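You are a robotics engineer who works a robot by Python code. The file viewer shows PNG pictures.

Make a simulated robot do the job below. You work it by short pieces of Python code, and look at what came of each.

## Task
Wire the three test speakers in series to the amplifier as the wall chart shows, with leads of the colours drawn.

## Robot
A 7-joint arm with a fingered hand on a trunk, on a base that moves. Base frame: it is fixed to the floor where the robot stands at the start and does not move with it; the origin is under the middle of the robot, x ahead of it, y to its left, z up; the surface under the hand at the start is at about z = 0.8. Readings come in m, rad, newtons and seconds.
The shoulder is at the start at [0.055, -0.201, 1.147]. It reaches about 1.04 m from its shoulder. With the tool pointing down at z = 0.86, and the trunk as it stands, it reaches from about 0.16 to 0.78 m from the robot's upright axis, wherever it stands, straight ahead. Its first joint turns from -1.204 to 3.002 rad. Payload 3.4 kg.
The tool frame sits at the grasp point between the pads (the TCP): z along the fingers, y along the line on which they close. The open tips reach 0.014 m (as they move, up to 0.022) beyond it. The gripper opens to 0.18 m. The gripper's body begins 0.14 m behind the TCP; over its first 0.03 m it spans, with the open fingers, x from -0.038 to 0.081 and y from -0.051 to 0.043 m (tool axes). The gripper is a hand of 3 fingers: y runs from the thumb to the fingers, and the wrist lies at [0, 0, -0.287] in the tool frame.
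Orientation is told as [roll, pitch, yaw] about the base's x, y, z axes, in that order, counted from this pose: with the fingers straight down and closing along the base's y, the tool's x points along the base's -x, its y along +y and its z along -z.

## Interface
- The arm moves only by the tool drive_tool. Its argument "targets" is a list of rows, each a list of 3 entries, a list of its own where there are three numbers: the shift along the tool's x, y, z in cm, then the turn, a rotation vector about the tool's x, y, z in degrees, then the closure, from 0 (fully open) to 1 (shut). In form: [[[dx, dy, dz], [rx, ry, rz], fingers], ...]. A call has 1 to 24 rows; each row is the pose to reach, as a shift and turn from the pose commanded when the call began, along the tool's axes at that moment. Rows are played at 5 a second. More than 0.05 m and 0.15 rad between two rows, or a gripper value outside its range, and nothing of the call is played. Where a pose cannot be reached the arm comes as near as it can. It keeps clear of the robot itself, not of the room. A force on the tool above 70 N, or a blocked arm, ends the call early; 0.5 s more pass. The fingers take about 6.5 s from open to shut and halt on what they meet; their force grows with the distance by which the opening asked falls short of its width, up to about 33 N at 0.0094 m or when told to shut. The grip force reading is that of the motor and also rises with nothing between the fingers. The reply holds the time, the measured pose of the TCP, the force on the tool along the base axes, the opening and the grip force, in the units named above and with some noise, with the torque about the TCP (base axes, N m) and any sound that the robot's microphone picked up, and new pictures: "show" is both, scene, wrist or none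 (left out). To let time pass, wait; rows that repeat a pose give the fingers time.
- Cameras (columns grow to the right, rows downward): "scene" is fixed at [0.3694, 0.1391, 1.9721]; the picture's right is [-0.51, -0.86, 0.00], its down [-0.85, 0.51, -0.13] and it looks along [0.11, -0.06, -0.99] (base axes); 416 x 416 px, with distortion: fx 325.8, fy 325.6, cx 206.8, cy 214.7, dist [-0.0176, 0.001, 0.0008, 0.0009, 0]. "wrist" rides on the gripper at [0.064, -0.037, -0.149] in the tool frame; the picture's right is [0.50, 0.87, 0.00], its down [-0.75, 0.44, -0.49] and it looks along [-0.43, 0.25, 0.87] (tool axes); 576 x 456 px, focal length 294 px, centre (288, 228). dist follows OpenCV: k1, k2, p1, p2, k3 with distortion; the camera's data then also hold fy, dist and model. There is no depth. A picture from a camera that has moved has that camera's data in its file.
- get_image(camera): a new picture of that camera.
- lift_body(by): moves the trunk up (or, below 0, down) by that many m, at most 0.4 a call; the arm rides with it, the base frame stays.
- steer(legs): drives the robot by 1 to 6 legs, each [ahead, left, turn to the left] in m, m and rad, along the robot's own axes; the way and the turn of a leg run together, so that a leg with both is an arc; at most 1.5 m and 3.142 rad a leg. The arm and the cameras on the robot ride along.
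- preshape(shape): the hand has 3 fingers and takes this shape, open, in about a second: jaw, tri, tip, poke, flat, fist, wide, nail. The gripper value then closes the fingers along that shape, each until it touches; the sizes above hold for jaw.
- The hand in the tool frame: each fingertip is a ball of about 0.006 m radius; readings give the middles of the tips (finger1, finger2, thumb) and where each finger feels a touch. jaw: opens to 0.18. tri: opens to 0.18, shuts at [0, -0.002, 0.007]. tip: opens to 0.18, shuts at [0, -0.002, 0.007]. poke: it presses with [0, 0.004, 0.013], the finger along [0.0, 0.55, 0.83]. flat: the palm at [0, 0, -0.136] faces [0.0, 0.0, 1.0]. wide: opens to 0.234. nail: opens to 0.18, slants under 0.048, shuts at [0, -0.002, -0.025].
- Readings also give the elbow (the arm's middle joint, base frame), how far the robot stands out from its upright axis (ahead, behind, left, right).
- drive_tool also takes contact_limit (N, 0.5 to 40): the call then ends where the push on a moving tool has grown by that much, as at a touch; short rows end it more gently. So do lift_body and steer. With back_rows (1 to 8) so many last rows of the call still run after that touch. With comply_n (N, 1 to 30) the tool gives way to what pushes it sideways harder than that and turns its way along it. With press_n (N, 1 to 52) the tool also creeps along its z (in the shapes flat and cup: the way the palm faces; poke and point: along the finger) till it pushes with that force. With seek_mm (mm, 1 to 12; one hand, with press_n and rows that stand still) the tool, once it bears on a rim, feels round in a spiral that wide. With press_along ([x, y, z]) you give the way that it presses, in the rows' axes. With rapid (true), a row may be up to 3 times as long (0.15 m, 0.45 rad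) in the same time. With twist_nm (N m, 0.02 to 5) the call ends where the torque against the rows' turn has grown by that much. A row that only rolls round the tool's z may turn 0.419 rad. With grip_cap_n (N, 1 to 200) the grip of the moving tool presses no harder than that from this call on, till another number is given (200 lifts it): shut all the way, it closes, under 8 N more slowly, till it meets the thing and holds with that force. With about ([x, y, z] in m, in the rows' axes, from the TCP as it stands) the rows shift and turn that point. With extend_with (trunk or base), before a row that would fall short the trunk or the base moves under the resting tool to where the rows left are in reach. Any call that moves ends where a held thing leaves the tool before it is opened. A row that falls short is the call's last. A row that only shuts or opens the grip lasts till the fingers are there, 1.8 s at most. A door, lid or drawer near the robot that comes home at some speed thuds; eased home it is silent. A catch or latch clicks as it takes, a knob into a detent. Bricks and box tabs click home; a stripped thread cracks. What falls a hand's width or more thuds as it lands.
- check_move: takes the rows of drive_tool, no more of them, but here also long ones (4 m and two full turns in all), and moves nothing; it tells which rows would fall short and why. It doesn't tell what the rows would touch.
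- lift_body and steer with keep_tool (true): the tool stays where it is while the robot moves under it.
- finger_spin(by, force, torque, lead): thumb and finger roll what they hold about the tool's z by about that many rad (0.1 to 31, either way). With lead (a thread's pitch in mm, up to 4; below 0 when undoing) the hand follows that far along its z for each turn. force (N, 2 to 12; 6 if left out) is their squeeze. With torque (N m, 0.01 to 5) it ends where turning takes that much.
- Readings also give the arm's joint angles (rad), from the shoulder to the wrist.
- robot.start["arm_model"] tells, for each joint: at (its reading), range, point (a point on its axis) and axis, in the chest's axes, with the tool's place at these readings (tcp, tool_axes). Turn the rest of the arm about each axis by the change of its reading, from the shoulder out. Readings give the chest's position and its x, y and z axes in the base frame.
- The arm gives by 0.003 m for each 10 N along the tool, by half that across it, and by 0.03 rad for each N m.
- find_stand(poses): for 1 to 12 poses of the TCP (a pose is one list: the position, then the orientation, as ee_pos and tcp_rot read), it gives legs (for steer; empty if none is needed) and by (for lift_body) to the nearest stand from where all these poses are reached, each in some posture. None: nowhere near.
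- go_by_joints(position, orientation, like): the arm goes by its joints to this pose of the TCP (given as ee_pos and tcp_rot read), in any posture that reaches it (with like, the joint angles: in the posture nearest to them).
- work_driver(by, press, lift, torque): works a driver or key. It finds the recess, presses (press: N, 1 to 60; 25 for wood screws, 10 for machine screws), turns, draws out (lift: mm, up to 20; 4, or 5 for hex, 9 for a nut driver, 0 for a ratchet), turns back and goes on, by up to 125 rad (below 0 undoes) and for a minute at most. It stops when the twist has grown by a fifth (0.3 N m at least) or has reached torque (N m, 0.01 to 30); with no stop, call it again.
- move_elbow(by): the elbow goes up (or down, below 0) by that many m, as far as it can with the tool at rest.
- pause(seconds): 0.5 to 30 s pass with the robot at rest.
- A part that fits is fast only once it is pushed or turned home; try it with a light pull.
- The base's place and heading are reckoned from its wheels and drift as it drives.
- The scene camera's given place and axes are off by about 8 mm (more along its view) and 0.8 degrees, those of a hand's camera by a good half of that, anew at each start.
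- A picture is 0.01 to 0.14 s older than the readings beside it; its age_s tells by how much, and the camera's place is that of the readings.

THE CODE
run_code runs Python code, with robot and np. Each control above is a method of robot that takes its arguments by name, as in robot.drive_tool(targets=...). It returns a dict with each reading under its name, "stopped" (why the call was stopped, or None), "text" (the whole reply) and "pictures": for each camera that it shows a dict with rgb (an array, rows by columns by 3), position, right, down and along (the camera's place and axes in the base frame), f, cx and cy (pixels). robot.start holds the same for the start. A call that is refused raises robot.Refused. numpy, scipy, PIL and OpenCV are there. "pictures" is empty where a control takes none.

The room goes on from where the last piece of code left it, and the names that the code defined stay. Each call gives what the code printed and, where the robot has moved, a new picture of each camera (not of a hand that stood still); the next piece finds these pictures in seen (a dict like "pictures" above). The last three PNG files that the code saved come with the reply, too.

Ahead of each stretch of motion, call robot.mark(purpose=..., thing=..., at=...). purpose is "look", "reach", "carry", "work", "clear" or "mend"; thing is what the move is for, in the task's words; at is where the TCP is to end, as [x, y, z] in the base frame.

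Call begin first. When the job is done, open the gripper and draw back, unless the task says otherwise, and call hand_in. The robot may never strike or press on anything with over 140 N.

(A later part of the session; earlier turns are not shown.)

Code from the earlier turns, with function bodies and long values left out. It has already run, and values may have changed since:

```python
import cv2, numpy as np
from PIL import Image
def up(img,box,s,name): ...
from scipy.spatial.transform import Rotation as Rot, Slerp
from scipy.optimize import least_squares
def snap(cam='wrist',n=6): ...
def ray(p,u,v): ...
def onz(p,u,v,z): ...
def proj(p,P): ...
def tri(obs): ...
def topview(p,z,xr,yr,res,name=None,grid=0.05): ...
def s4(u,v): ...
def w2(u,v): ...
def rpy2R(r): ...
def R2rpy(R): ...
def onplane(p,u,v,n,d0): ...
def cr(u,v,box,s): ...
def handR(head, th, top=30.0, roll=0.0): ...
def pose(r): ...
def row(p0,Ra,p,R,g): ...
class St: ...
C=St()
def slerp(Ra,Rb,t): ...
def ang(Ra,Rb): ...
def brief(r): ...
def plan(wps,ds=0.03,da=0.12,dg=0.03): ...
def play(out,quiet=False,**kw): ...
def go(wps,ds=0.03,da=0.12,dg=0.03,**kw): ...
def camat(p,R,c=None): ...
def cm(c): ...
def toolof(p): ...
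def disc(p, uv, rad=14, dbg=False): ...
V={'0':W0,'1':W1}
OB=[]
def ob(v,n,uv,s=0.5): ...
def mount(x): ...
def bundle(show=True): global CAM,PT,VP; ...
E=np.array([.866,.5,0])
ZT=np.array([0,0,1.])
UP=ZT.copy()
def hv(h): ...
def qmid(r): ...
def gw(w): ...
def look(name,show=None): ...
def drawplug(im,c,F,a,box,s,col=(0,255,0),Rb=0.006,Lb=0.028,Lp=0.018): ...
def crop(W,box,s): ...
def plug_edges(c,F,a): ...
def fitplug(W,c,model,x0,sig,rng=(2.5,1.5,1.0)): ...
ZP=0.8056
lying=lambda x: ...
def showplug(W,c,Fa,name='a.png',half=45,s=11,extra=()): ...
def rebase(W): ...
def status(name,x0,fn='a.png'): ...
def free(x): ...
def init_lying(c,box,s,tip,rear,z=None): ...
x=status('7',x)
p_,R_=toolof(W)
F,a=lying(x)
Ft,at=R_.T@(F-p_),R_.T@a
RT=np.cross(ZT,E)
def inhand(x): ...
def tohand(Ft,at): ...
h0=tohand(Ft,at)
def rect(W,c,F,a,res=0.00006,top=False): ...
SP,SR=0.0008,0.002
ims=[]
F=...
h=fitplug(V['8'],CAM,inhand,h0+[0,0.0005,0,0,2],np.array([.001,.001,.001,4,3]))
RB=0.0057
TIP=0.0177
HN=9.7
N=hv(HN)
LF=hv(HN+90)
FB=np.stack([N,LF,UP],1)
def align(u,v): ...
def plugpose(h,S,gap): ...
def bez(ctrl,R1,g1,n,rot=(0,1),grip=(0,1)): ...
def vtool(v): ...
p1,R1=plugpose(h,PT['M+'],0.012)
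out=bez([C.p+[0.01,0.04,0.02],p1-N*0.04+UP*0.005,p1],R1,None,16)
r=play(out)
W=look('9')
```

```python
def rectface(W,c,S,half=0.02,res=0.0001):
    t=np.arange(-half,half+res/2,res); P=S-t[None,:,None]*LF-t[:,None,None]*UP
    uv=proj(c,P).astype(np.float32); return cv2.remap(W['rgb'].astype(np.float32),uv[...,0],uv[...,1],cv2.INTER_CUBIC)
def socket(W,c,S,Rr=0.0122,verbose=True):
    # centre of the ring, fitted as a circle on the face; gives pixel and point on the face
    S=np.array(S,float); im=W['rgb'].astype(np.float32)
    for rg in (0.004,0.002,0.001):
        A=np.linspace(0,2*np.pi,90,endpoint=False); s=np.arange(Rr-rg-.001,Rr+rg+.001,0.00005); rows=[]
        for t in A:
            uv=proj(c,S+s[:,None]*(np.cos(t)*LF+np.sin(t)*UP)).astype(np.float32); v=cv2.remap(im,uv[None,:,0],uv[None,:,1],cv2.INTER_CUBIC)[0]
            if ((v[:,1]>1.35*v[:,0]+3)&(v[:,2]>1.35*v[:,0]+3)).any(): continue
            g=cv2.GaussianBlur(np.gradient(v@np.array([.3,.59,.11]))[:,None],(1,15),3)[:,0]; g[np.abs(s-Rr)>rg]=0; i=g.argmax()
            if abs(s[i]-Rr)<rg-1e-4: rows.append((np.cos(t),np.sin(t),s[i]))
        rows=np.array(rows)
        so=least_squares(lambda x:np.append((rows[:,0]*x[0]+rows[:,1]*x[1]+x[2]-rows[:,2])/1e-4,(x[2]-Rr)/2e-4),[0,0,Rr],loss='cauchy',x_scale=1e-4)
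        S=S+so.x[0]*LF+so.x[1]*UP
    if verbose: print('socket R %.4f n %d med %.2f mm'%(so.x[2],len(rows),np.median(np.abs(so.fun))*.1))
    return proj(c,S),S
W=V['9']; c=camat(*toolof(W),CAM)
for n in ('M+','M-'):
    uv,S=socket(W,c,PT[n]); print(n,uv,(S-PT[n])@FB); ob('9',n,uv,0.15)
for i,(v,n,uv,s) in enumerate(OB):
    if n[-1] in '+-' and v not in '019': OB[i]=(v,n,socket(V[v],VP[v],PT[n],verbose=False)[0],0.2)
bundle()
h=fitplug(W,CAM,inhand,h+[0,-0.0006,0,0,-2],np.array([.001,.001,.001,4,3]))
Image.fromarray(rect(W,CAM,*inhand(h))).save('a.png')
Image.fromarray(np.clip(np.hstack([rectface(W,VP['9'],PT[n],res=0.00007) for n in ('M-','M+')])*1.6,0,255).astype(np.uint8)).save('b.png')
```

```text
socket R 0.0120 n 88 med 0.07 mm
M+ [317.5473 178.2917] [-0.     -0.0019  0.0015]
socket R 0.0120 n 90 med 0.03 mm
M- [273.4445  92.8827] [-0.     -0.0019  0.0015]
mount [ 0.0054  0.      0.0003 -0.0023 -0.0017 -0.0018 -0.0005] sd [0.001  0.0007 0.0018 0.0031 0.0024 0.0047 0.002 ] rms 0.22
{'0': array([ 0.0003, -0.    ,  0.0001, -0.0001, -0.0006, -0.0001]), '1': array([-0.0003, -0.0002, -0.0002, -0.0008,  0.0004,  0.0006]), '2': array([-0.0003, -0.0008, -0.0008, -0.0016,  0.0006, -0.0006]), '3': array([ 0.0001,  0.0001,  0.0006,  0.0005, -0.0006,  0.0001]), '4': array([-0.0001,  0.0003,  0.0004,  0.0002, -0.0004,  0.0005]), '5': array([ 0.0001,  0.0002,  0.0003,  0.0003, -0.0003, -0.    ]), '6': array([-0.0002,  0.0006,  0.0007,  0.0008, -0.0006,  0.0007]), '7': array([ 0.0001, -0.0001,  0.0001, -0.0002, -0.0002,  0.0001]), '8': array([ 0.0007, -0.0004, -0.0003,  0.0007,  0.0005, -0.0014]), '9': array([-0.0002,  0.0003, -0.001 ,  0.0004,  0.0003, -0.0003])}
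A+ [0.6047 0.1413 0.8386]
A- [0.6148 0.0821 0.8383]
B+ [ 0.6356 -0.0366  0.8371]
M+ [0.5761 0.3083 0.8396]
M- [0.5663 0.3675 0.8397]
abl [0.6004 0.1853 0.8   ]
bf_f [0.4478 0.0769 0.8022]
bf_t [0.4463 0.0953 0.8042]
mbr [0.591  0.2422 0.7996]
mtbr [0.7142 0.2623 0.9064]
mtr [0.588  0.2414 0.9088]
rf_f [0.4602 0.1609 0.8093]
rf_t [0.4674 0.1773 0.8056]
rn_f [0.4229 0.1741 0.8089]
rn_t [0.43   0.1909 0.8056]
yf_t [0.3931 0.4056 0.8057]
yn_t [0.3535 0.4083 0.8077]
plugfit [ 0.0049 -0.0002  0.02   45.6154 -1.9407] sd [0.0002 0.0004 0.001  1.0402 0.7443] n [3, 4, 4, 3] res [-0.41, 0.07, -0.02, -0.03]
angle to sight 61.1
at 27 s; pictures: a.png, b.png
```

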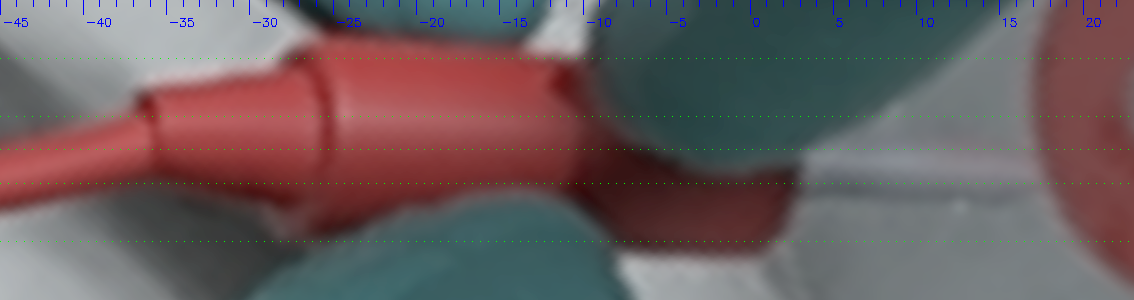

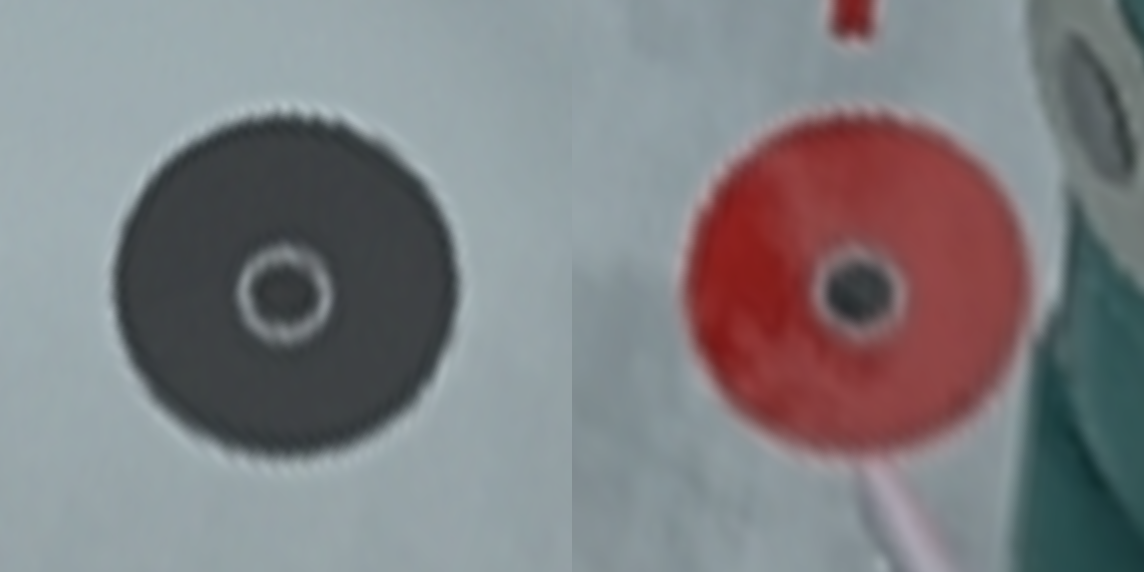

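```python
RES=0.00006
def r2uv(c,F,a,x,y):
    w=F-c['position']; u=np.cross(a,w); u/=np.linalg.norm(u)
    return proj(c,F+(x*RES-0.045)*a+(y*RES-0.009)*u)
def uv2st(c,F,a,uv):
    w=F-c['position']; u=np.cross(a,w); u/=np.linalg.norm(u); n=np.cross(a,u)
    P=onplane(c,*uv,n,F@n); return np.array([(P-F)@a,(P-F)@u])
FEAT={'crease':(-0.0281,0.0048),'boot':(-0.0373,0.0027),'front':(0.0,0.0055),'tip':(TIP,0.0)}
def feat_s(c,F,a,k):
    w=F-c['position']; v=-(w-a*(w@a)); v/=np.linalg.norm(v); s,r=FEAT[k]
    return uv2st(c,F,a,proj(c,F+s*a+r*v))[0]
def manual(h,pts,D,sD=0.0005,href=None):
    c=CAM; F,a=inhand(h); U=[(k,r2uv(c,F,a,x,y)) for k,x,y in pts]; href=h if href is None else href
    def f(x):
        F,a=inhand(x); r=[]
        for k,uv in U:
            s,t=uv2st(c,F,a,uv)
            if k=='c': r.append(t)
            elif k=='e': r.append(abs(t)-RB)
            elif k=='p': r.append(abs(t)-0.0019)
            else: r.append(s-feat_s(c,F,a,k))
        return np.concatenate([np.array(r)/0.0002,[(np.linalg.norm(F-a*0.017-c['position'])-D)/sD],(x[3:]-href[3:])/6])
    so=least_squares(f,h,x_scale=[.001,.001,.001,2,2]); print('h',so.x,'res',so.fun.round(1)); return so.x
c7=VP['7']; F=onz(c7,*proj(CAM,inhand(h0)[0]),ZP); x7=fitplug(V['7'],c7,lying,[F[0],F[1],78.8],np.array([.003,.003,3]))
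F,a=lying(x7); D=np.linalg.norm(F-a*0.017-c7['position']); print('D',D)
p_,R_=vtool('7'); h7=tohand(R_.T@(F-p_),R_.T@a); print(h7)
print([(k,round(feat_s(c7,F,a,k)*1000,1)) for k in FEAT])
h9=manual(h,[('c',155,138),('e',330,34),('e',500,48),('e',700,255),('p',900,200),('crease',331,137),('boot',155,138),('front',803,168)],D)
def report(h,v,n,r=None):
    Ft,at=inhand(h); p_,R_=vtool(v); tip=p_+R_@(Ft+at*TIP); a=R_@at
    uv,S=socket(V[v],VP[v],PT[n]); e=(tip-S)@FB
    print('tip-socket (in,left,up) mm',(e*1000).round(1),'axis yaw,pitch',np.degrees([np.arctan2(a@LF,a@N),np.arcsin(a[2])]).round(1))
    l=np.cross(E,at); l/=np.linalg.norm(l)
    print('fingers rel plug',((np.array(V[v]['r']['fingertips'])-Ft)@np.stack([at,l,np.cross(at,l)],1)*1000).round(1).tolist())
    return tip,a,S
tip,a,S=report(h9,'9','M+')
Image.fromarray(np.vstack([rect(V['7'],CAM,*inhand(h7)),rect(W,CAM,*inhand(h9))])).save('a.png')
```

```text
plugfit [ 0.4269  0.1758 79.4322] sd [0.0001 0.0001 0.4871] n [3, 9, 5, 2] res [-0.11, -0.08, 0.06, -0.4]
D 0.1774965922480376
[ 0.0041  0.0005  0.0212 40.1617 -0.7504]
[('crease', np.float64(-25.6)), ('boot', np.float64(-36.1)), ('front', np.float64(3.9)), ('tip', np.float64(17.7))]
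h [ 0.0045 -0.0004  0.0207 41.497  -3.0684] res [ 2.4  2.6  1.1  0.9  0.4  0.9 -0.9 -0.1 -0.5 -0.7 -0.2]
socket R 0.0120 n 88 med 0.07 mm
tip-socket (in,left,up) mm [-10.8   4.2  -1.1] axis yaw,pitch [5.1 1. ]
fingers rel plug [[-8.8, 0.8, 12.5], [-17.4, -10.5, 2.9], [-16.6, 10.7, 0.5]]
angle to sight 55.8
angle to sight 57.9
at 27 s; pictures: a.png
```

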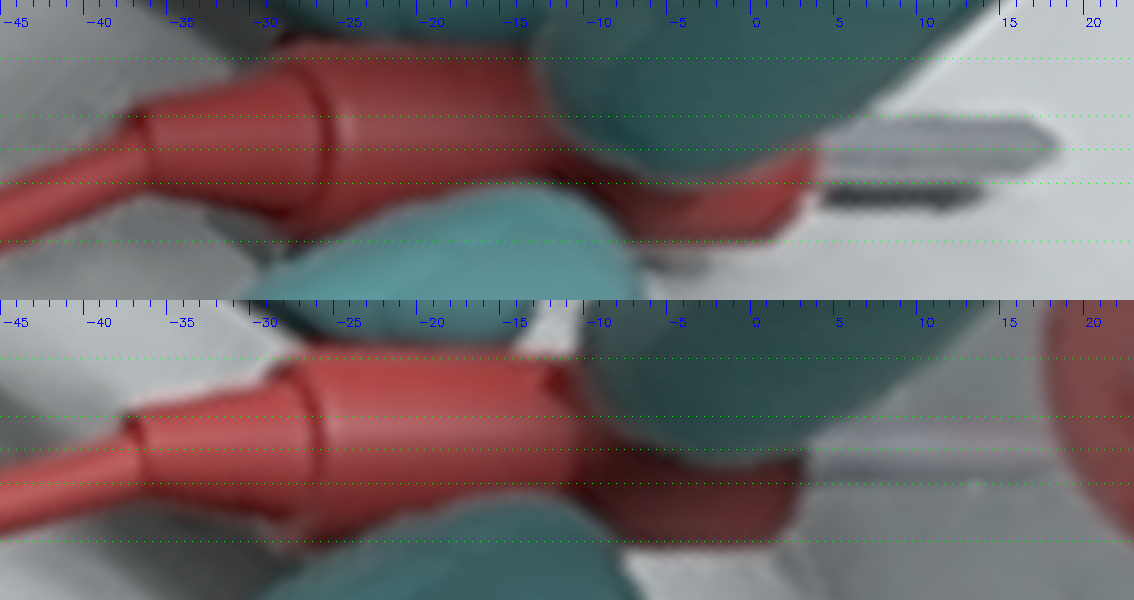

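```python
RB=0.006; TIP=0.018; LP=0.0175; LB=0.0277
FEAT={'crease':(-0.0277,0.0048),'boot':(-0.0372,0.0027),'front':(0.0,0.0055),'tip':(TIP,0.0)}
h9=manual(h,[('c',155,138),('e',330,34),('e',500,48),('e',700,255),('p',900,200),('crease',331,137),('boot',155,138),('front',803,168)],D)
tip,a,S=report(h9,'9','M+')
def aim(v,tip,a,S,gap,turn=1.0):
    p_,R_=vtool(v); Q=slerp(np.eye(3),align(a,N),turn)
    pn=S-N*gap-Q@(tip-p_)
    return C.p+(pn-p_),Q@C.R
p1,R1=aim('9',tip,a,S,0.002)
robot.mark(purpose='work',thing='red plug into amplifier +',at=list(p1+N*0.02))
r=go([(p1,R1,None,4)])
def addview(v,names,fit=True):
    W=look(v); c=camat(*toolof(W),CAM)
    for n in names:
        uv,S=socket(W,c,PT[n],Rr=0.012); ob(v,n,uv,0.15); print(n,((S-PT[n])@FB*1000).round(1))
    T=toolof(W); o=[o for o in OB if o[0]==v]
    cf=lambda x: camat(T[0]+x[:3],Rot.from_rotvec(x[3:]).as_matrix()@T[1],CAM)
    so=least_squares(lambda x:np.concatenate([(proj(cf(x),PT[n])-uv)/s for _,n,uv,s in o]+[x[:3]/SP,x[3:]/SR]),np.zeros(6),x_scale=.001)
    VP[v]=cf(so.x); print('pose fix',so.x); return W
W=addview('10',['M+','M-'])
Image.fromarray(rect(W,CAM,*inhand(h9))).save('a.png'); up(W['rgb'],(270,160,330,220),14,'b.png')
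```

```text
h [ 0.0045 -0.0004  0.0206 42.514  -3.2195] res [ 1.5  1.8 -0.  -0.5  0.8  0.1 -0.1 -0.  -0.2 -0.5 -0.2]
socket R 0.0120 n 88 med 0.07 mm
tip-socket (in,left,up) mm [-10.5   4.3  -0.7] axis yaw,pitch [5.2 2.1]
fingers rel plug [[-8.6, 0.9, 12.6], [-17.4, -10.4, 3.2], [-16.6, 10.8, 0.6]]
{'stopped': None, 'clock': 28.0, 'ee_pos': [0.5405, 0.3028, 0.8502], 'tcp_rot': [0.501, 0.696, -2.318], 'contact_force': [0.5, -1.0, -0.4], 'torque': [0.0, 0.0, 0.0], 'gripper_width': 0.0137, 'gripper_force': 2.7, 'fingertips': [[0.007, 0.0039, 0.0058], [-0.0098, 0.0072, 0.0065], [-0.0003, -0.0119, 0.0072]], 'touch': [None, [-0.0077, 0.0034, 0.0075], [-0.0033, -0.0084, 0.0065]], 'joint angles': [1.292, -0.244, -1.702, 1.695, 0.368, -1.789, 2.793], 'elbow': [0.3909, -0.0792, 1.0017], "joints allow a turn about the tool's z of": [0.873, -6.283]}
  err [0.0017 0.0009 0.0001] 0.0063
10 tool [0.5386 0.3022 0.8495] -cmd [-0.0002  0.0003 -0.0006] [ 0.0006 -0.0053 -0.0002]
socket R 0.0121 n 73 med 0.08 mm
M+ [-0.  -1.4 -2.6]
socket R 0.0121 n 90 med 0.04 mm
M- [ 0.  -0.9 -2.8]
pose fix [ 0.0009  0.001   0.0013  0.0009 -0.0002 -0.0008]
angle to sight 58.9
at 28 s; pictures: scene, wrist, a.png, b.png
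```

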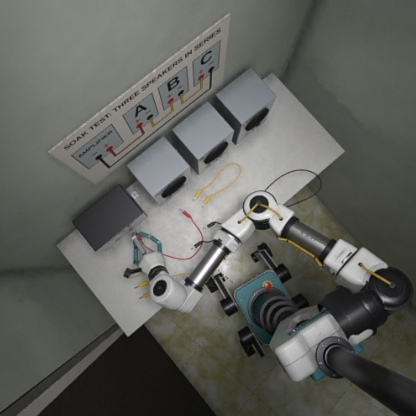

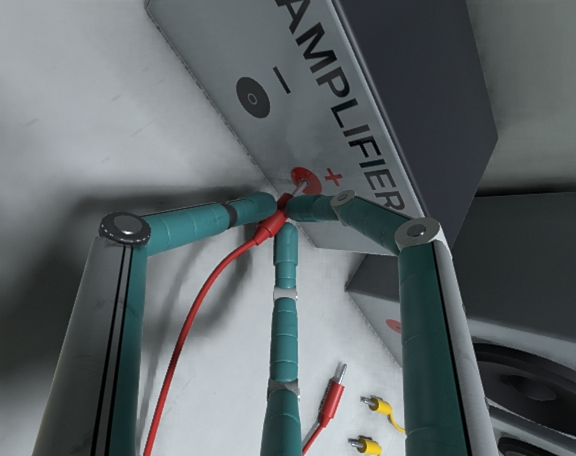

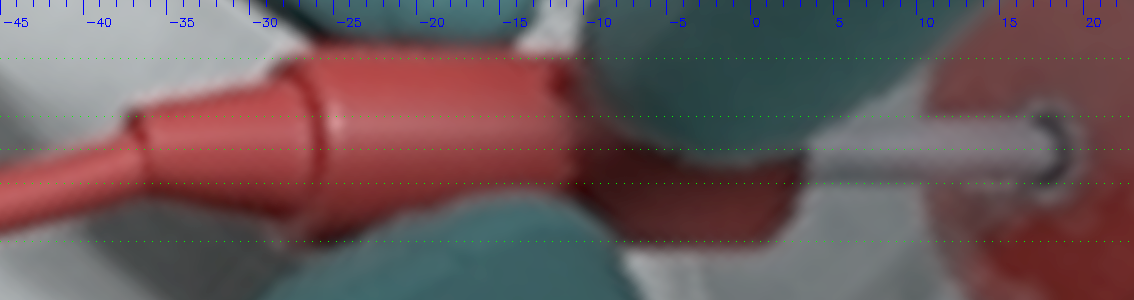

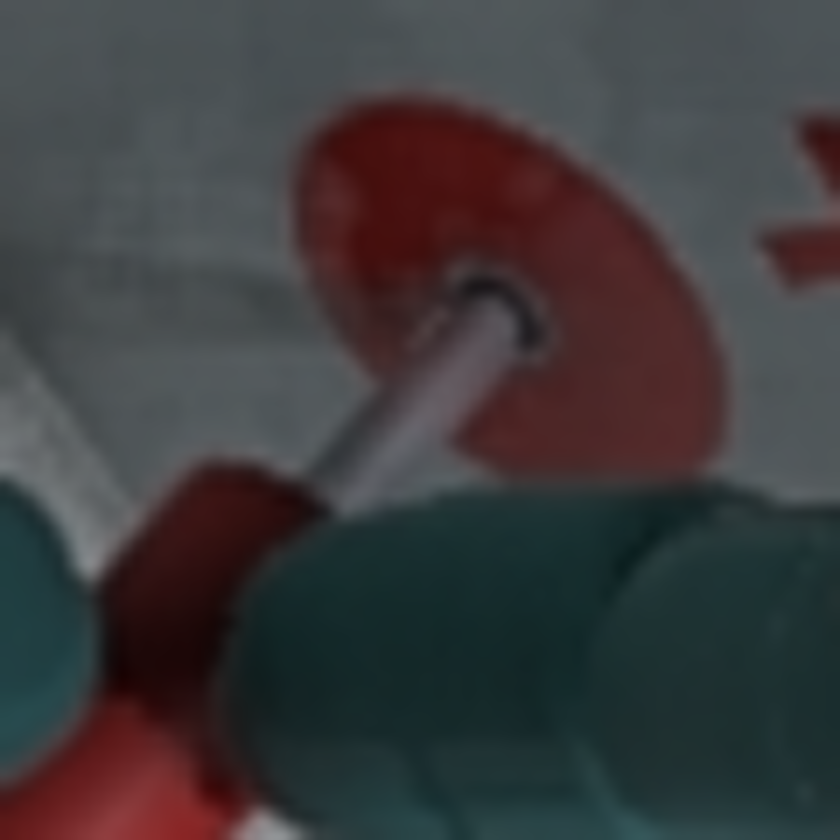

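```python
h10=manual(h9,[('c',145,153),('e',400,46),('e',520,52),('e',700,247),('c',950,148),('crease',320,150),('boot',144,150),('front',805,160),('tip',1058,147)],D)
tip,a,S=report(h10,'10','M+')
p1,R1=aim('10',tip,a,S,0.0005,0)
print((p1-C.p)@FB)
r=go([(p1,R1,None,2),(p1+N*0.007,None,None,9)],contact_limit=2.0)
W=addview('11',['M+','M-'])
report(h10,'11','M+')
Image.fromarray(rect(W,CAM,*inhand(h10))).save('a.png'); up(W['rgb'],(260,165,330,235),12,'b.png')
```

```text
h [ 0.0047 -0.0004  0.0205 43.6764 -3.4749] res [ 0.6  1.2 -0.8 -0.4  0.3  0.1  0.4 -0.8  0.4  0.2  0.2 -0. ]
socket R 0.0120 n 72 med 0.10 mm
tip-socket (in,left,up) mm [-0.6  0.5  1.3] axis yaw,pitch [0.3 1.3]
fingers rel plug [[-8.4, 1.0, 12.5], [-17.4, -10.3, 3.3], [-16.5, 10.9, 0.7]]
[ 0.0001 -0.0005 -0.0013]
{'stopped': None, 'clock': 34.8, 'ee_pos': [0.5458, 0.3023, 0.8492], 'tcp_rot': [0.501, 0.696, -2.318], 'contact_force': [-1.4, 0.2, -0.6], 'torque': [0.01, 0.03, 0.0], 'gripper_width': 0.0129, 'gripper_force': 2.6, 'fingertips': [[0.007, 0.0039, 0.0058], [-0.0095, 0.0054, 0.0075], [0.0006, -0.0142, 0.0073]], 'touch': [None, [-0.0092, 0.0002, 0.007], [-0.0026, -0.0109, 0.0085]], 'joint angles': [1.292, -0.239, -1.698, 1.686, 0.367, -1.775, 2.782], 'elbow': [0.391, -0.079, 1.0033], "joints allow a turn about the tool's z of": [0.873, -6.283]}
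  err [-0.0001 -0.0003  0.0004] 0.0063
11 tool [0.5465 0.3015 0.8495] -cmd [ 0.0006 -0.0011  0.0007] [-0.0009 -0.0057 -0.0008]
socket R 0.0118 n 64 med 0.12 mm
M+ [-0.  -0.2  0.3]
socket R 0.0119 n 90 med 0.04 mm
M- [ 0.  -0.8 -0. ]
pose fix [-0.0009  0.0007  0.0008  0.0008  0.     -0.001 ]
socket R 0.0119 n 62 med 0.12 mm
tip-socket (in,left,up) mm [ 5.3 -1.6  0.7] axis yaw,pitch [0.2 1.3]
fingers rel plug [[-8.4, 1.0, 12.5], [-17.0, -8.7, 2.1], [-16.6, 13.3, 0.2]]
angle to sight 60.0
at 35 s; pictures: scene, wrist, a.png, b.png
```

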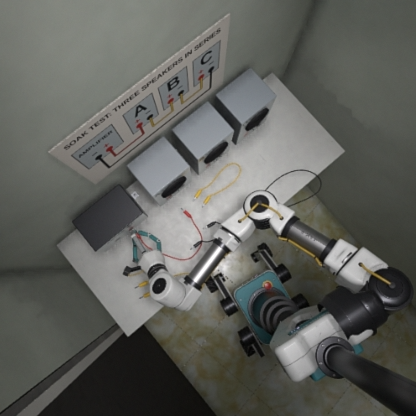

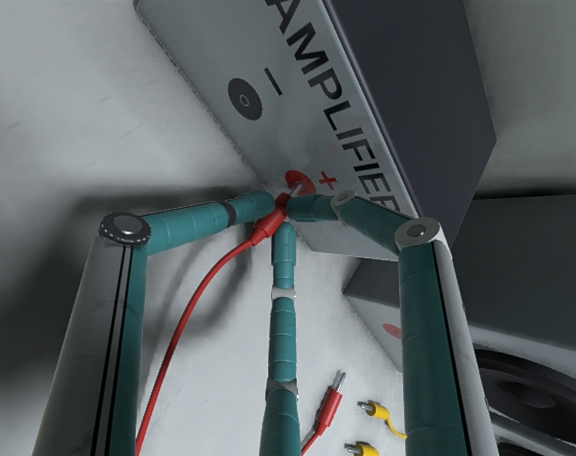

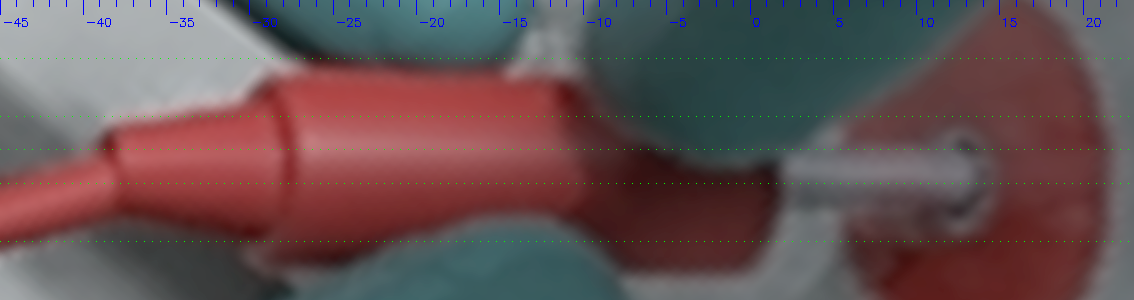

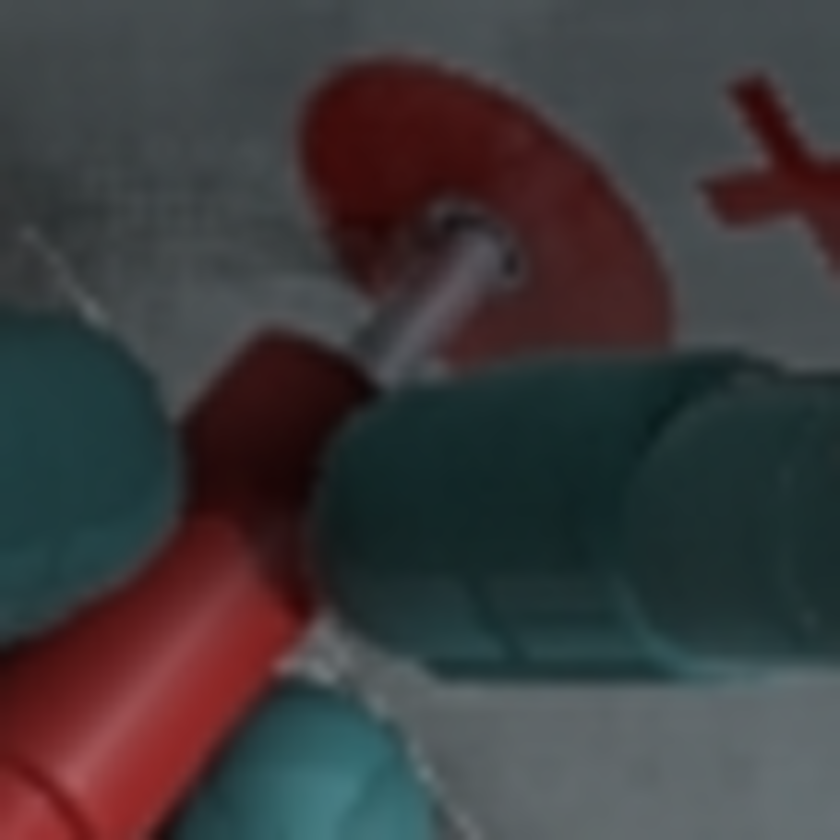

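```python
r=go([(C.p+N*0.002+LF*0.001,None,None,1),(C.p+N*0.008+LF*0.001,None,None,3),(None,None,None,2)],contact_limit=6.0)
W=addview('12',['M+','M-'])
report(h10,'12','M+')
Image.fromarray(rect(W,CAM,*inhand(h10))).save('a.png'); up(W['rgb'],(245,165,330,250),10,'b.png')
```

```text
{'stopped': None, 'clock': 36.6, 'ee_pos': [0.5524, 0.3037, 0.8504], 'tcp_rot': [0.502, 0.695, -2.32], 'contact_force': [-4.4, 1.0, 1.1], 'mean force': [-4.33, 0.07, 1.36], 'torque': [0.0, 0.01, -0.03], 'gripper_width': 0.0102, 'gripper_force': 1.2, 'fingertips': [[0.0053, 0.0032, 0.0047], [-0.0081, 0.005, 0.0054], [-0.0003, -0.0104, 0.0072]], 'touch': [None, [-0.008, 0.0017, 0.008], [-0.0033, -0.0077, 0.0097]], 'joint angles': [1.304, -0.239, -1.698, 1.665, 0.377, -1.752, 2.779], 'elbow': [0.3952, -0.0783, 1.0075], "joints allow a turn about the tool's z of": [0.873, -6.283]}
  err [-0.0012 -0.0013  0.0016] 0.0059
12 tool [0.5542 0.3036 0.8514] -cmd [ 0.0006 -0.0014  0.0026] [ 0.0026 -0.0061  0.0017]
socket R 0.0118 n 55 med 0.10 mm
M+ [ 0.  -0.1  0.9]
socket R 0.0120 n 90 med 0.06 mm
M- [-0.  -0.7  0.6]
pose fix [-0.0009  0.0006  0.0003  0.0007  0.0001 -0.0009]
socket R 0.0119 n 55 med 0.09 mm
tip-socket (in,left,up) mm [13.2 -0.8  2.2] axis yaw,pitch [0.4 1.4]
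fingers rel plug [[-10.4, 0.8, 12.0], [-17.8, -7.5, 4.2], [-16.1, 9.6, 1.3]]
angle to sight 60.0
at 37 s; pictures: scene, wrist, a.png, b.png
```

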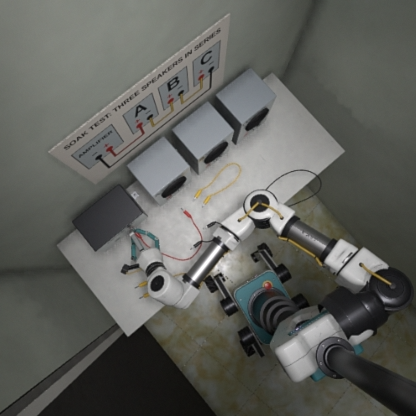

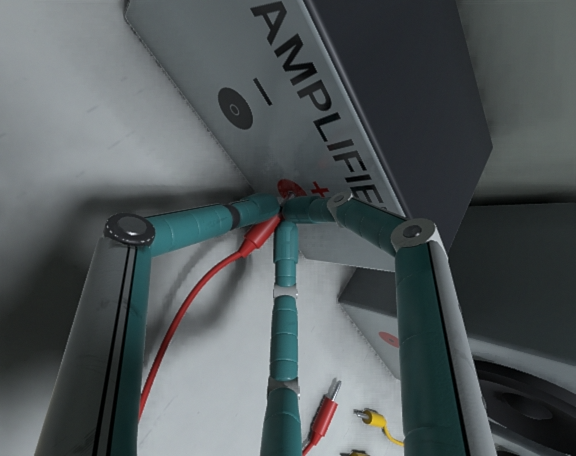

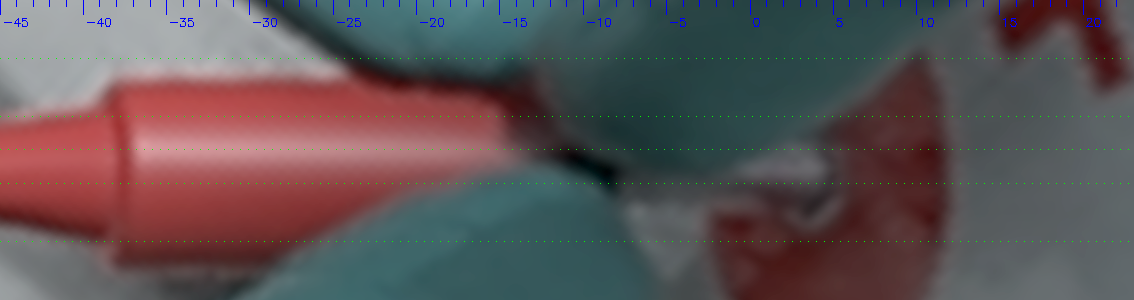

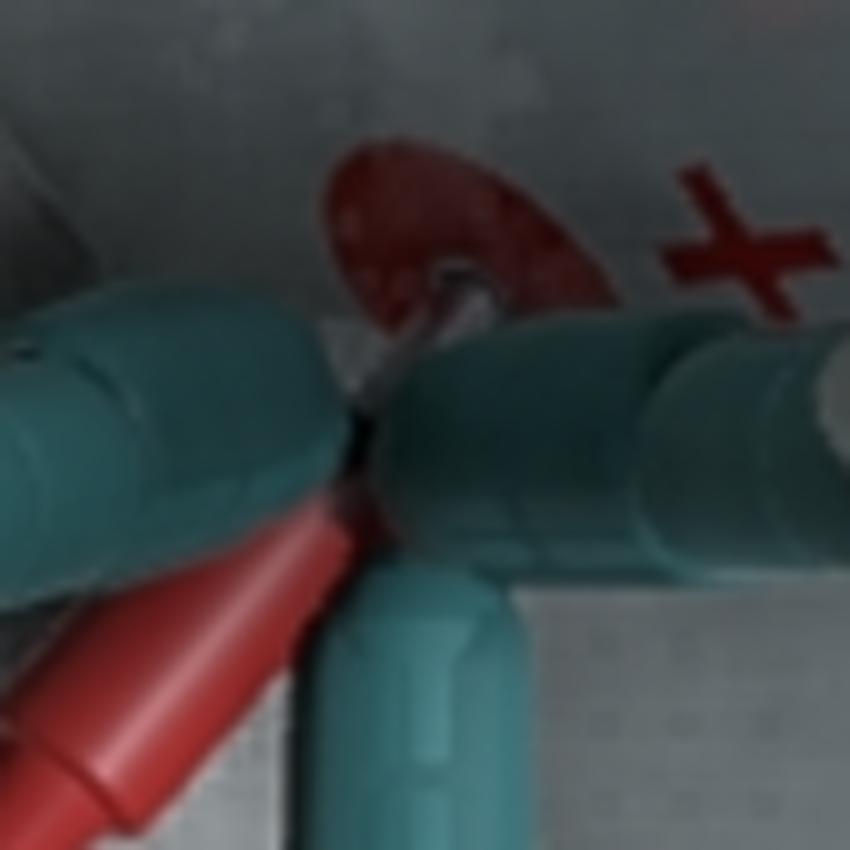

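```python
def centric(S,depth,th,sgrip=0.020,droop=5):
    ax=N*np.cos(np.radians(droop))+UP*np.sin(np.radians(droop))
    G=S-ax*(TIP-depth+sgrip); R=handR(HN,th)
    return G-R@(0.007*ZT),R
p_,R_=vtool('12'); S=PT['M+']
pn,Rn=centric(S,0.005,22)
p10,R10=vtool('10'); off=V['10']['cmd'][0]-p10; Roff=V['10']['cmd'][1]@R10.T
print(off,C.p-p_)
off=(off+V['11']['cmd'][0]-vtool('11')[0])/2
pc,Rc=pn+off,Roff@Rn
out=plan([(None,None,gw(0.024),3),(pc,Rc,gw(0.024),5)])
print(robot.check_move(targets=[row(C.p,C.R,*o) for o in out]+[row(C.p,C.R,pc+N*0.02,Rc,1)])['text'])
print((pc-C.p)@FB)
```

```text
[-0.0007 -0.0012 -0.0007] [ 0.0003  0.0008 -0.0029]
every row is in reach
fingertips at the last pose, as now bent (base frame): [[0.564, 0.305, 0.842], [0.562, 0.297, 0.832], [0.56, 0.314, 0.831]]
[-0.0169 -0.0008 -0.0106]
at 37 s; pictures: scene, wrist
```

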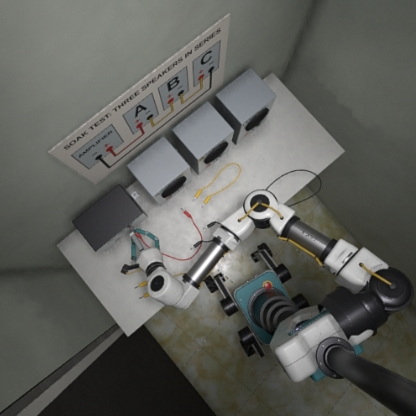

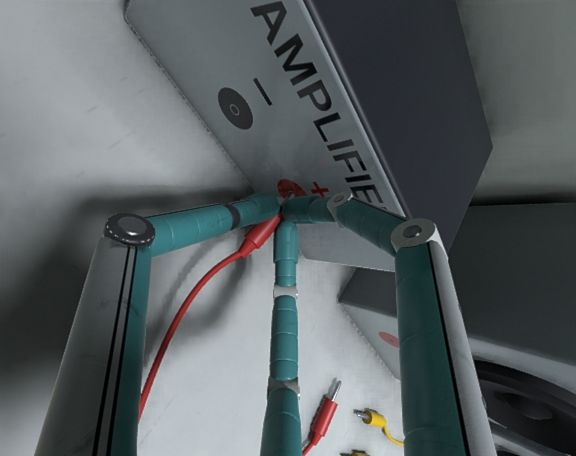

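```python
robot.mark(purpose='work',thing='red plug into amplifier +',at=list(pc))
r=go([(C.p-N*0.0015,None,gw(0.022),2),(None,None,None,2),(pc,Rc,gw(0.026),5)])
W=addview('13',['M-'])
up(W['rgb'],(235,165,335,265),9,'b.png')
```

```text
{'stopped': None, 'clock': 39.8, 'ee_pos': [0.5377, 0.2999, 0.8396], 'tcp_rot': [0.887, 0.932, -1.982], 'contact_force': [-1.0, 0.2, 0.6], 'torque': [0.01, -0.01, 0.04], 'gripper_width': 0.0245, 'gripper_force': 0.1, 'fingertips': [[0.0172, 0.0088, 0.0071], [-0.0176, 0.0092, 0.0075], [0.0005, -0.0188, 0.0086]], 'joint angles': [1.052, -0.195, -1.817, 1.644, -0.23, -1.733, 2.73], 'elbow': [0.3484, -0.0956, 0.9219], "joints allow a turn about the tool's z of": [0.873, -6.283]}
  err [ 0.0006 -0.0014  0.0014] 0.0047
13 tool [0.5377 0.2998 0.84  ] -cmd [ 0.0006 -0.0015  0.0018] [ 0.0019 -0.0031 -0.0015]
socket R 0.0119 n 90 med 0.05 mm
M- [ 0.  -0.8  0.5]
pose fix [-0.0003  0.0007 -0.0003 -0.0001  0.0001  0.0003]
at 40 s; pictures: scene, wrist, b.png
```

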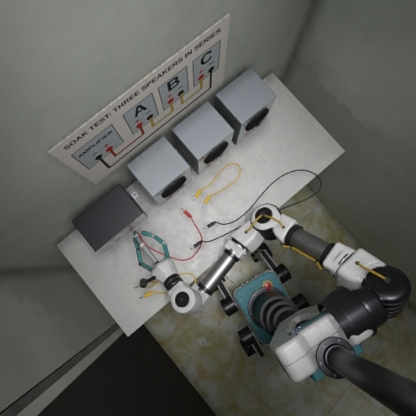

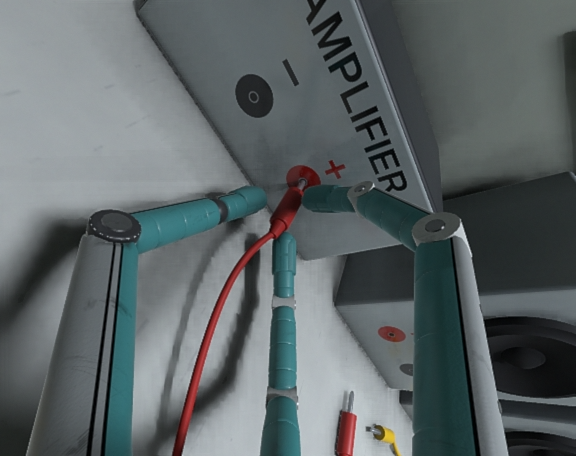

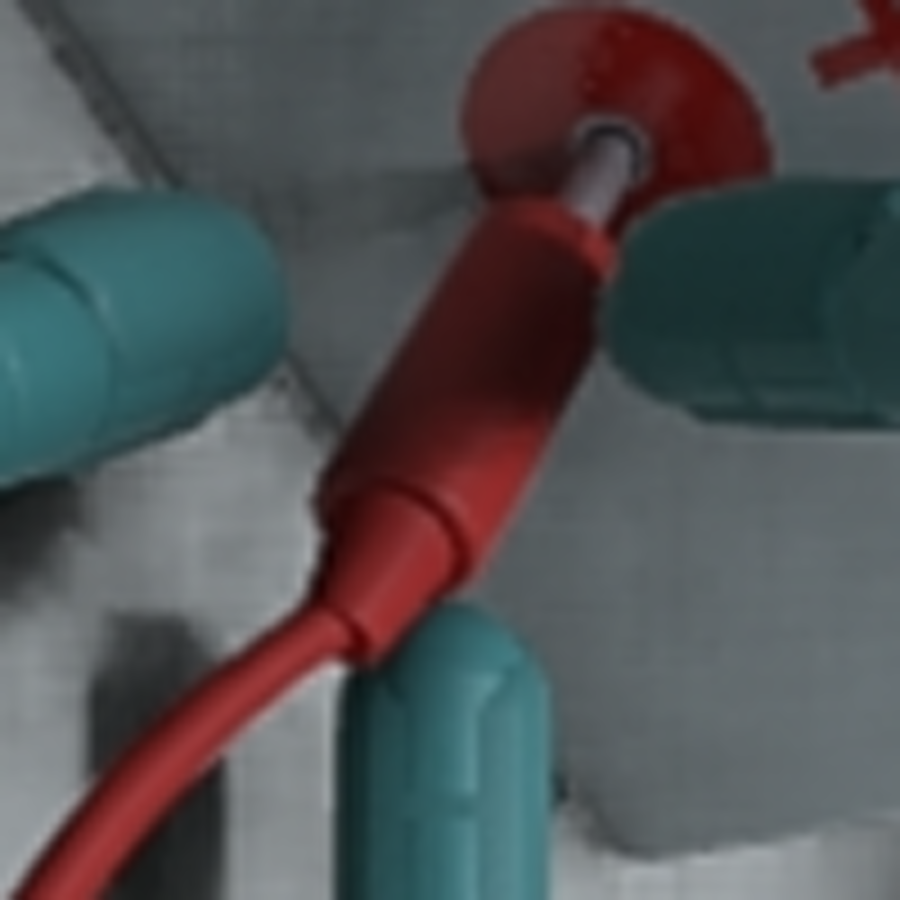

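```python
def insock(S):
    def m(x):
        y,p=np.radians(x[1]),np.radians(x[2]); a=(N*np.cos(y)+LF*np.sin(y))*np.cos(p)+UP*np.sin(p)
        return S-a*(TIP-x[0]),a
    return m
def manual2(c,m,x0,pts,sig=(0.01,5,5),prior=None):
    x0=np.array(x0,float); F,a=m(x0); U=[(k,r2uv(c,F,a,x,y)) for k,x,y in pts]; pr=x0 if prior is None else np.array(prior)
    def f(x):
        F,a=m(x); r=[]
        for k,uv in U:
            s,t=uv2st(c,F,a,uv); r.append(t if k=='c' else abs(t)-RB if k=='e' else s-feat_s(c,F,a,k))
        return np.concatenate([np.array(r)/0.0002,(x-pr)/np.array(sig)])
    so=least_squares(f,x0,x_scale=sig); print('fit',so.x,'res',so.fun.round(1)); return so.x
c=VP['13']; uv,S=socket(W,c,PT['M+'],Rr=0.012); m=insock(S)
xs=fitplug(W,c,m,[0.005,0,0],np.array([.004,4,4]),rng=(4,2.5,1.5,1))
Image.fromarray(rect(W,c,*m(xs))).save('a.png')
p_,R_=vtool('13'); F,a=m(xs); print(((p_+np.array(r['fingertips'])@R_.T-F)@np.stack([a,np.cross(UP,a),np.cross(a,np.cross(UP,a))],1)*1000).round(1))
```

```text
socket R 0.0120 n 63 med 0.08 mm
plugfit [0.0034 3.046  4.5078] sd [0.0007 1.0626 1.5414] n [24, 10, 6, 1] res [0.18, 0.06, -0.08, 1.0]
angle to sight 43.8
[[ -9.7   0.7  17.1]
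 [-23.7 -16.3  -9.7]
 [-20.2  16.7  -8.8]]
at 40 s; pictures: a.png
```

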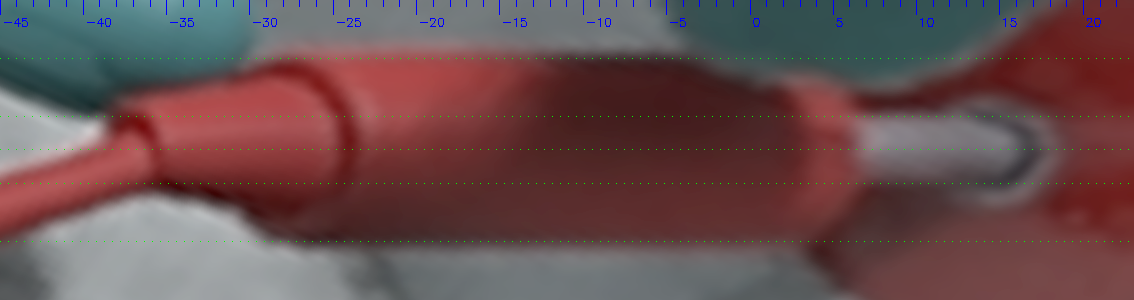

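```python
G=p_+R_@(0.007*ZT); e=(G-S)@FB; print(e)
p1=C.p-LF*e[1]-UP*(e[2]+0.0002)-N*0.001
r=go([(p1,None,gw(0.015),2),(None,None,1.0,1),(None,None,None,3)],grip_cap_n=14)
W=addview('14',['M-'])
up(W['rgb'],(235,165,335,265),9,'b.png')
Image.fromarray(rect(W,VP['14'],*m([0.0034,0,0]))).save('a.png')
```

```text
[-0.033  -0.0016 -0.0026]
{'stopped': None, 'clock': 42.6, 'ee_pos': [0.5363, 0.3027, 0.8413], 'tcp_rot': [0.887, 0.932, -1.98], 'contact_force': [-0.1, 0.1, 0.7], 'mean force': [-0.28, -0.04, 0.11], 'torque': [0.0, -0.03, -0.02], 'gripper_width': 0.0173, 'gripper_force': 13.4, 'fingertips': [[0.0079, 0.0047, 0.0049], [-0.0085, 0.0045, 0.0044], [-0.0002, -0.0105, 0.0053]], 'touch': [[0.0048, 0.0036, 0.0057], [-0.0068, 0.0028, 0.0055], [-0.0016, -0.0074, 0.0052]], 'joint angles': [1.005, -0.199, -1.777, 1.634, -0.281, -1.723, 2.677], 'elbow': [0.3379, -0.0912, 0.9083], "joints allow a turn about the tool's z of": [0.873, -6.283]}
  err [0.0005 0.     0.0007] 0.0039
14 tool [0.5358 0.3024 0.8418] -cmd [-0.0001 -0.0002  0.0012] [ 0.0012 -0.0023 -0.0009]
socket R 0.0120 n 90 med 0.05 mm
M- [-0.   0.2 -0.6]
pose fix [ 0.0003 -0.0002  0.0004  0.0002 -0.0001 -0.0001]
angle to sight 38.6
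at 43 s; pictures: scene, wrist, b.png, a.png
```

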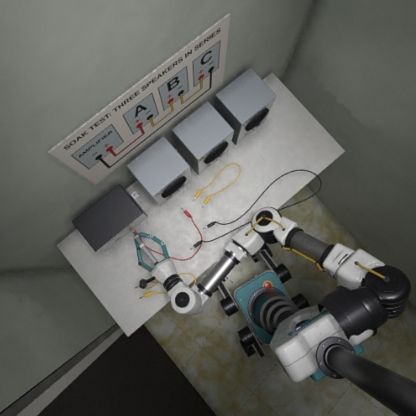

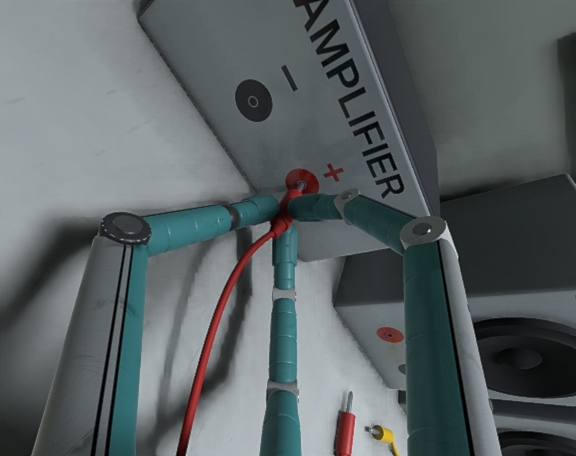

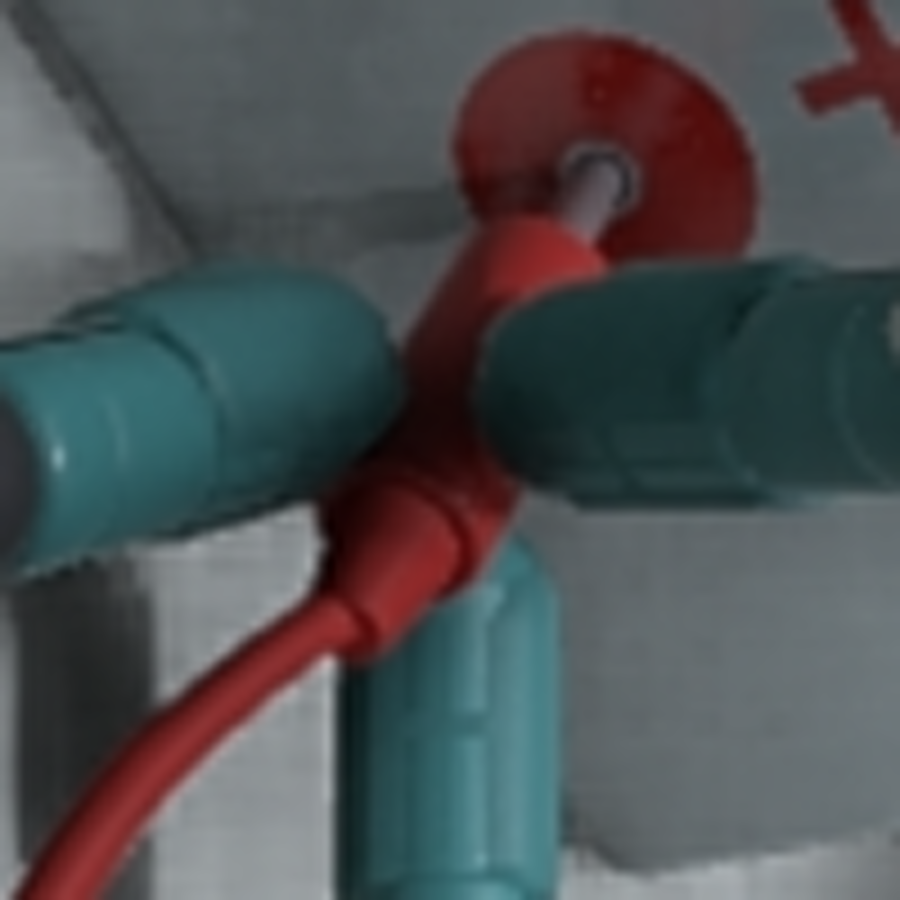

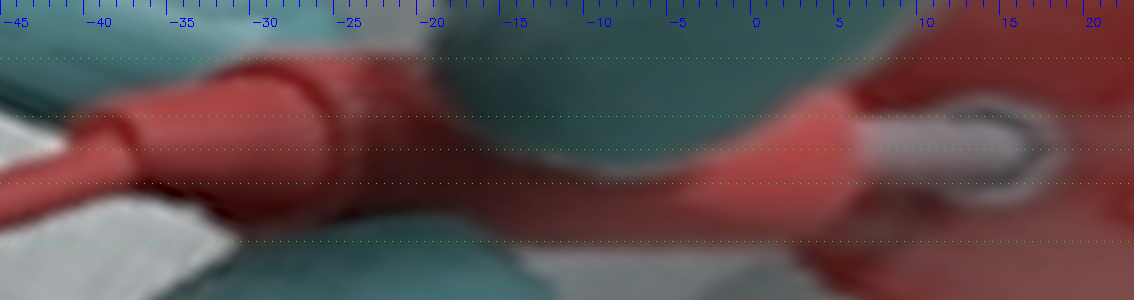

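```python
pg0=C.p.copy()
r=go([(C.p+N*0.011,None,None,5),(None,None,None,2)],contact_limit=16.0)
W=addview('15',['M-'])
up(W['rgb'],(235,165,335,265),9,'b.png')
Image.fromarray(rect(W,VP['15'],*m([0.0034,0,0]))).save('a.png')
```

```text
{'stopped': None, 'clock': 44.1, 'ee_pos': [0.5438, 0.3034, 0.8416], 'tcp_rot': [0.888, 0.933, -1.979], 'contact_force': [-4.8, -0.6, 2.2], 'mean force': [-4.55, -1.44, 1.63], 'torque': [-0.01, 0.01, -0.02], 'gripper_width': 0.0172, 'gripper_force': 14.4, 'fingertips': [[0.0081, 0.005, 0.0045], [-0.009, 0.0048, 0.0048], [-0.0002, -0.0105, 0.0053]], 'touch': [[0.0061, 0.0023, 0.0066], [-0.0063, 0.0027, 0.0051], [-0.0003, -0.007, 0.0047]], 'joint angles': [0.913, -0.201, -1.686, 1.592, -0.377, -1.662, 2.578], 'elbow': [0.3159, -0.0902, 0.8867], "joints allow a turn about the tool's z of": [0.873, -6.283]}
  err [-0.0029 -0.0011  0.001 ] 0.005
15 tool [0.5443 0.304  0.842 ] -cmd [-0.0024 -0.0005  0.0014] [ 0.0032 -0.0058 -0.001 ]
socket R 0.0120 n 90 med 0.05 mm
M- [ 0.  -0.5 -0.2]
pose fix [ 0.      0.0005  0.0001  0.0001 -0.      0.0001]
angle to sight 40.2
at 44 s; pictures: scene, wrist, b.png, a.png
```

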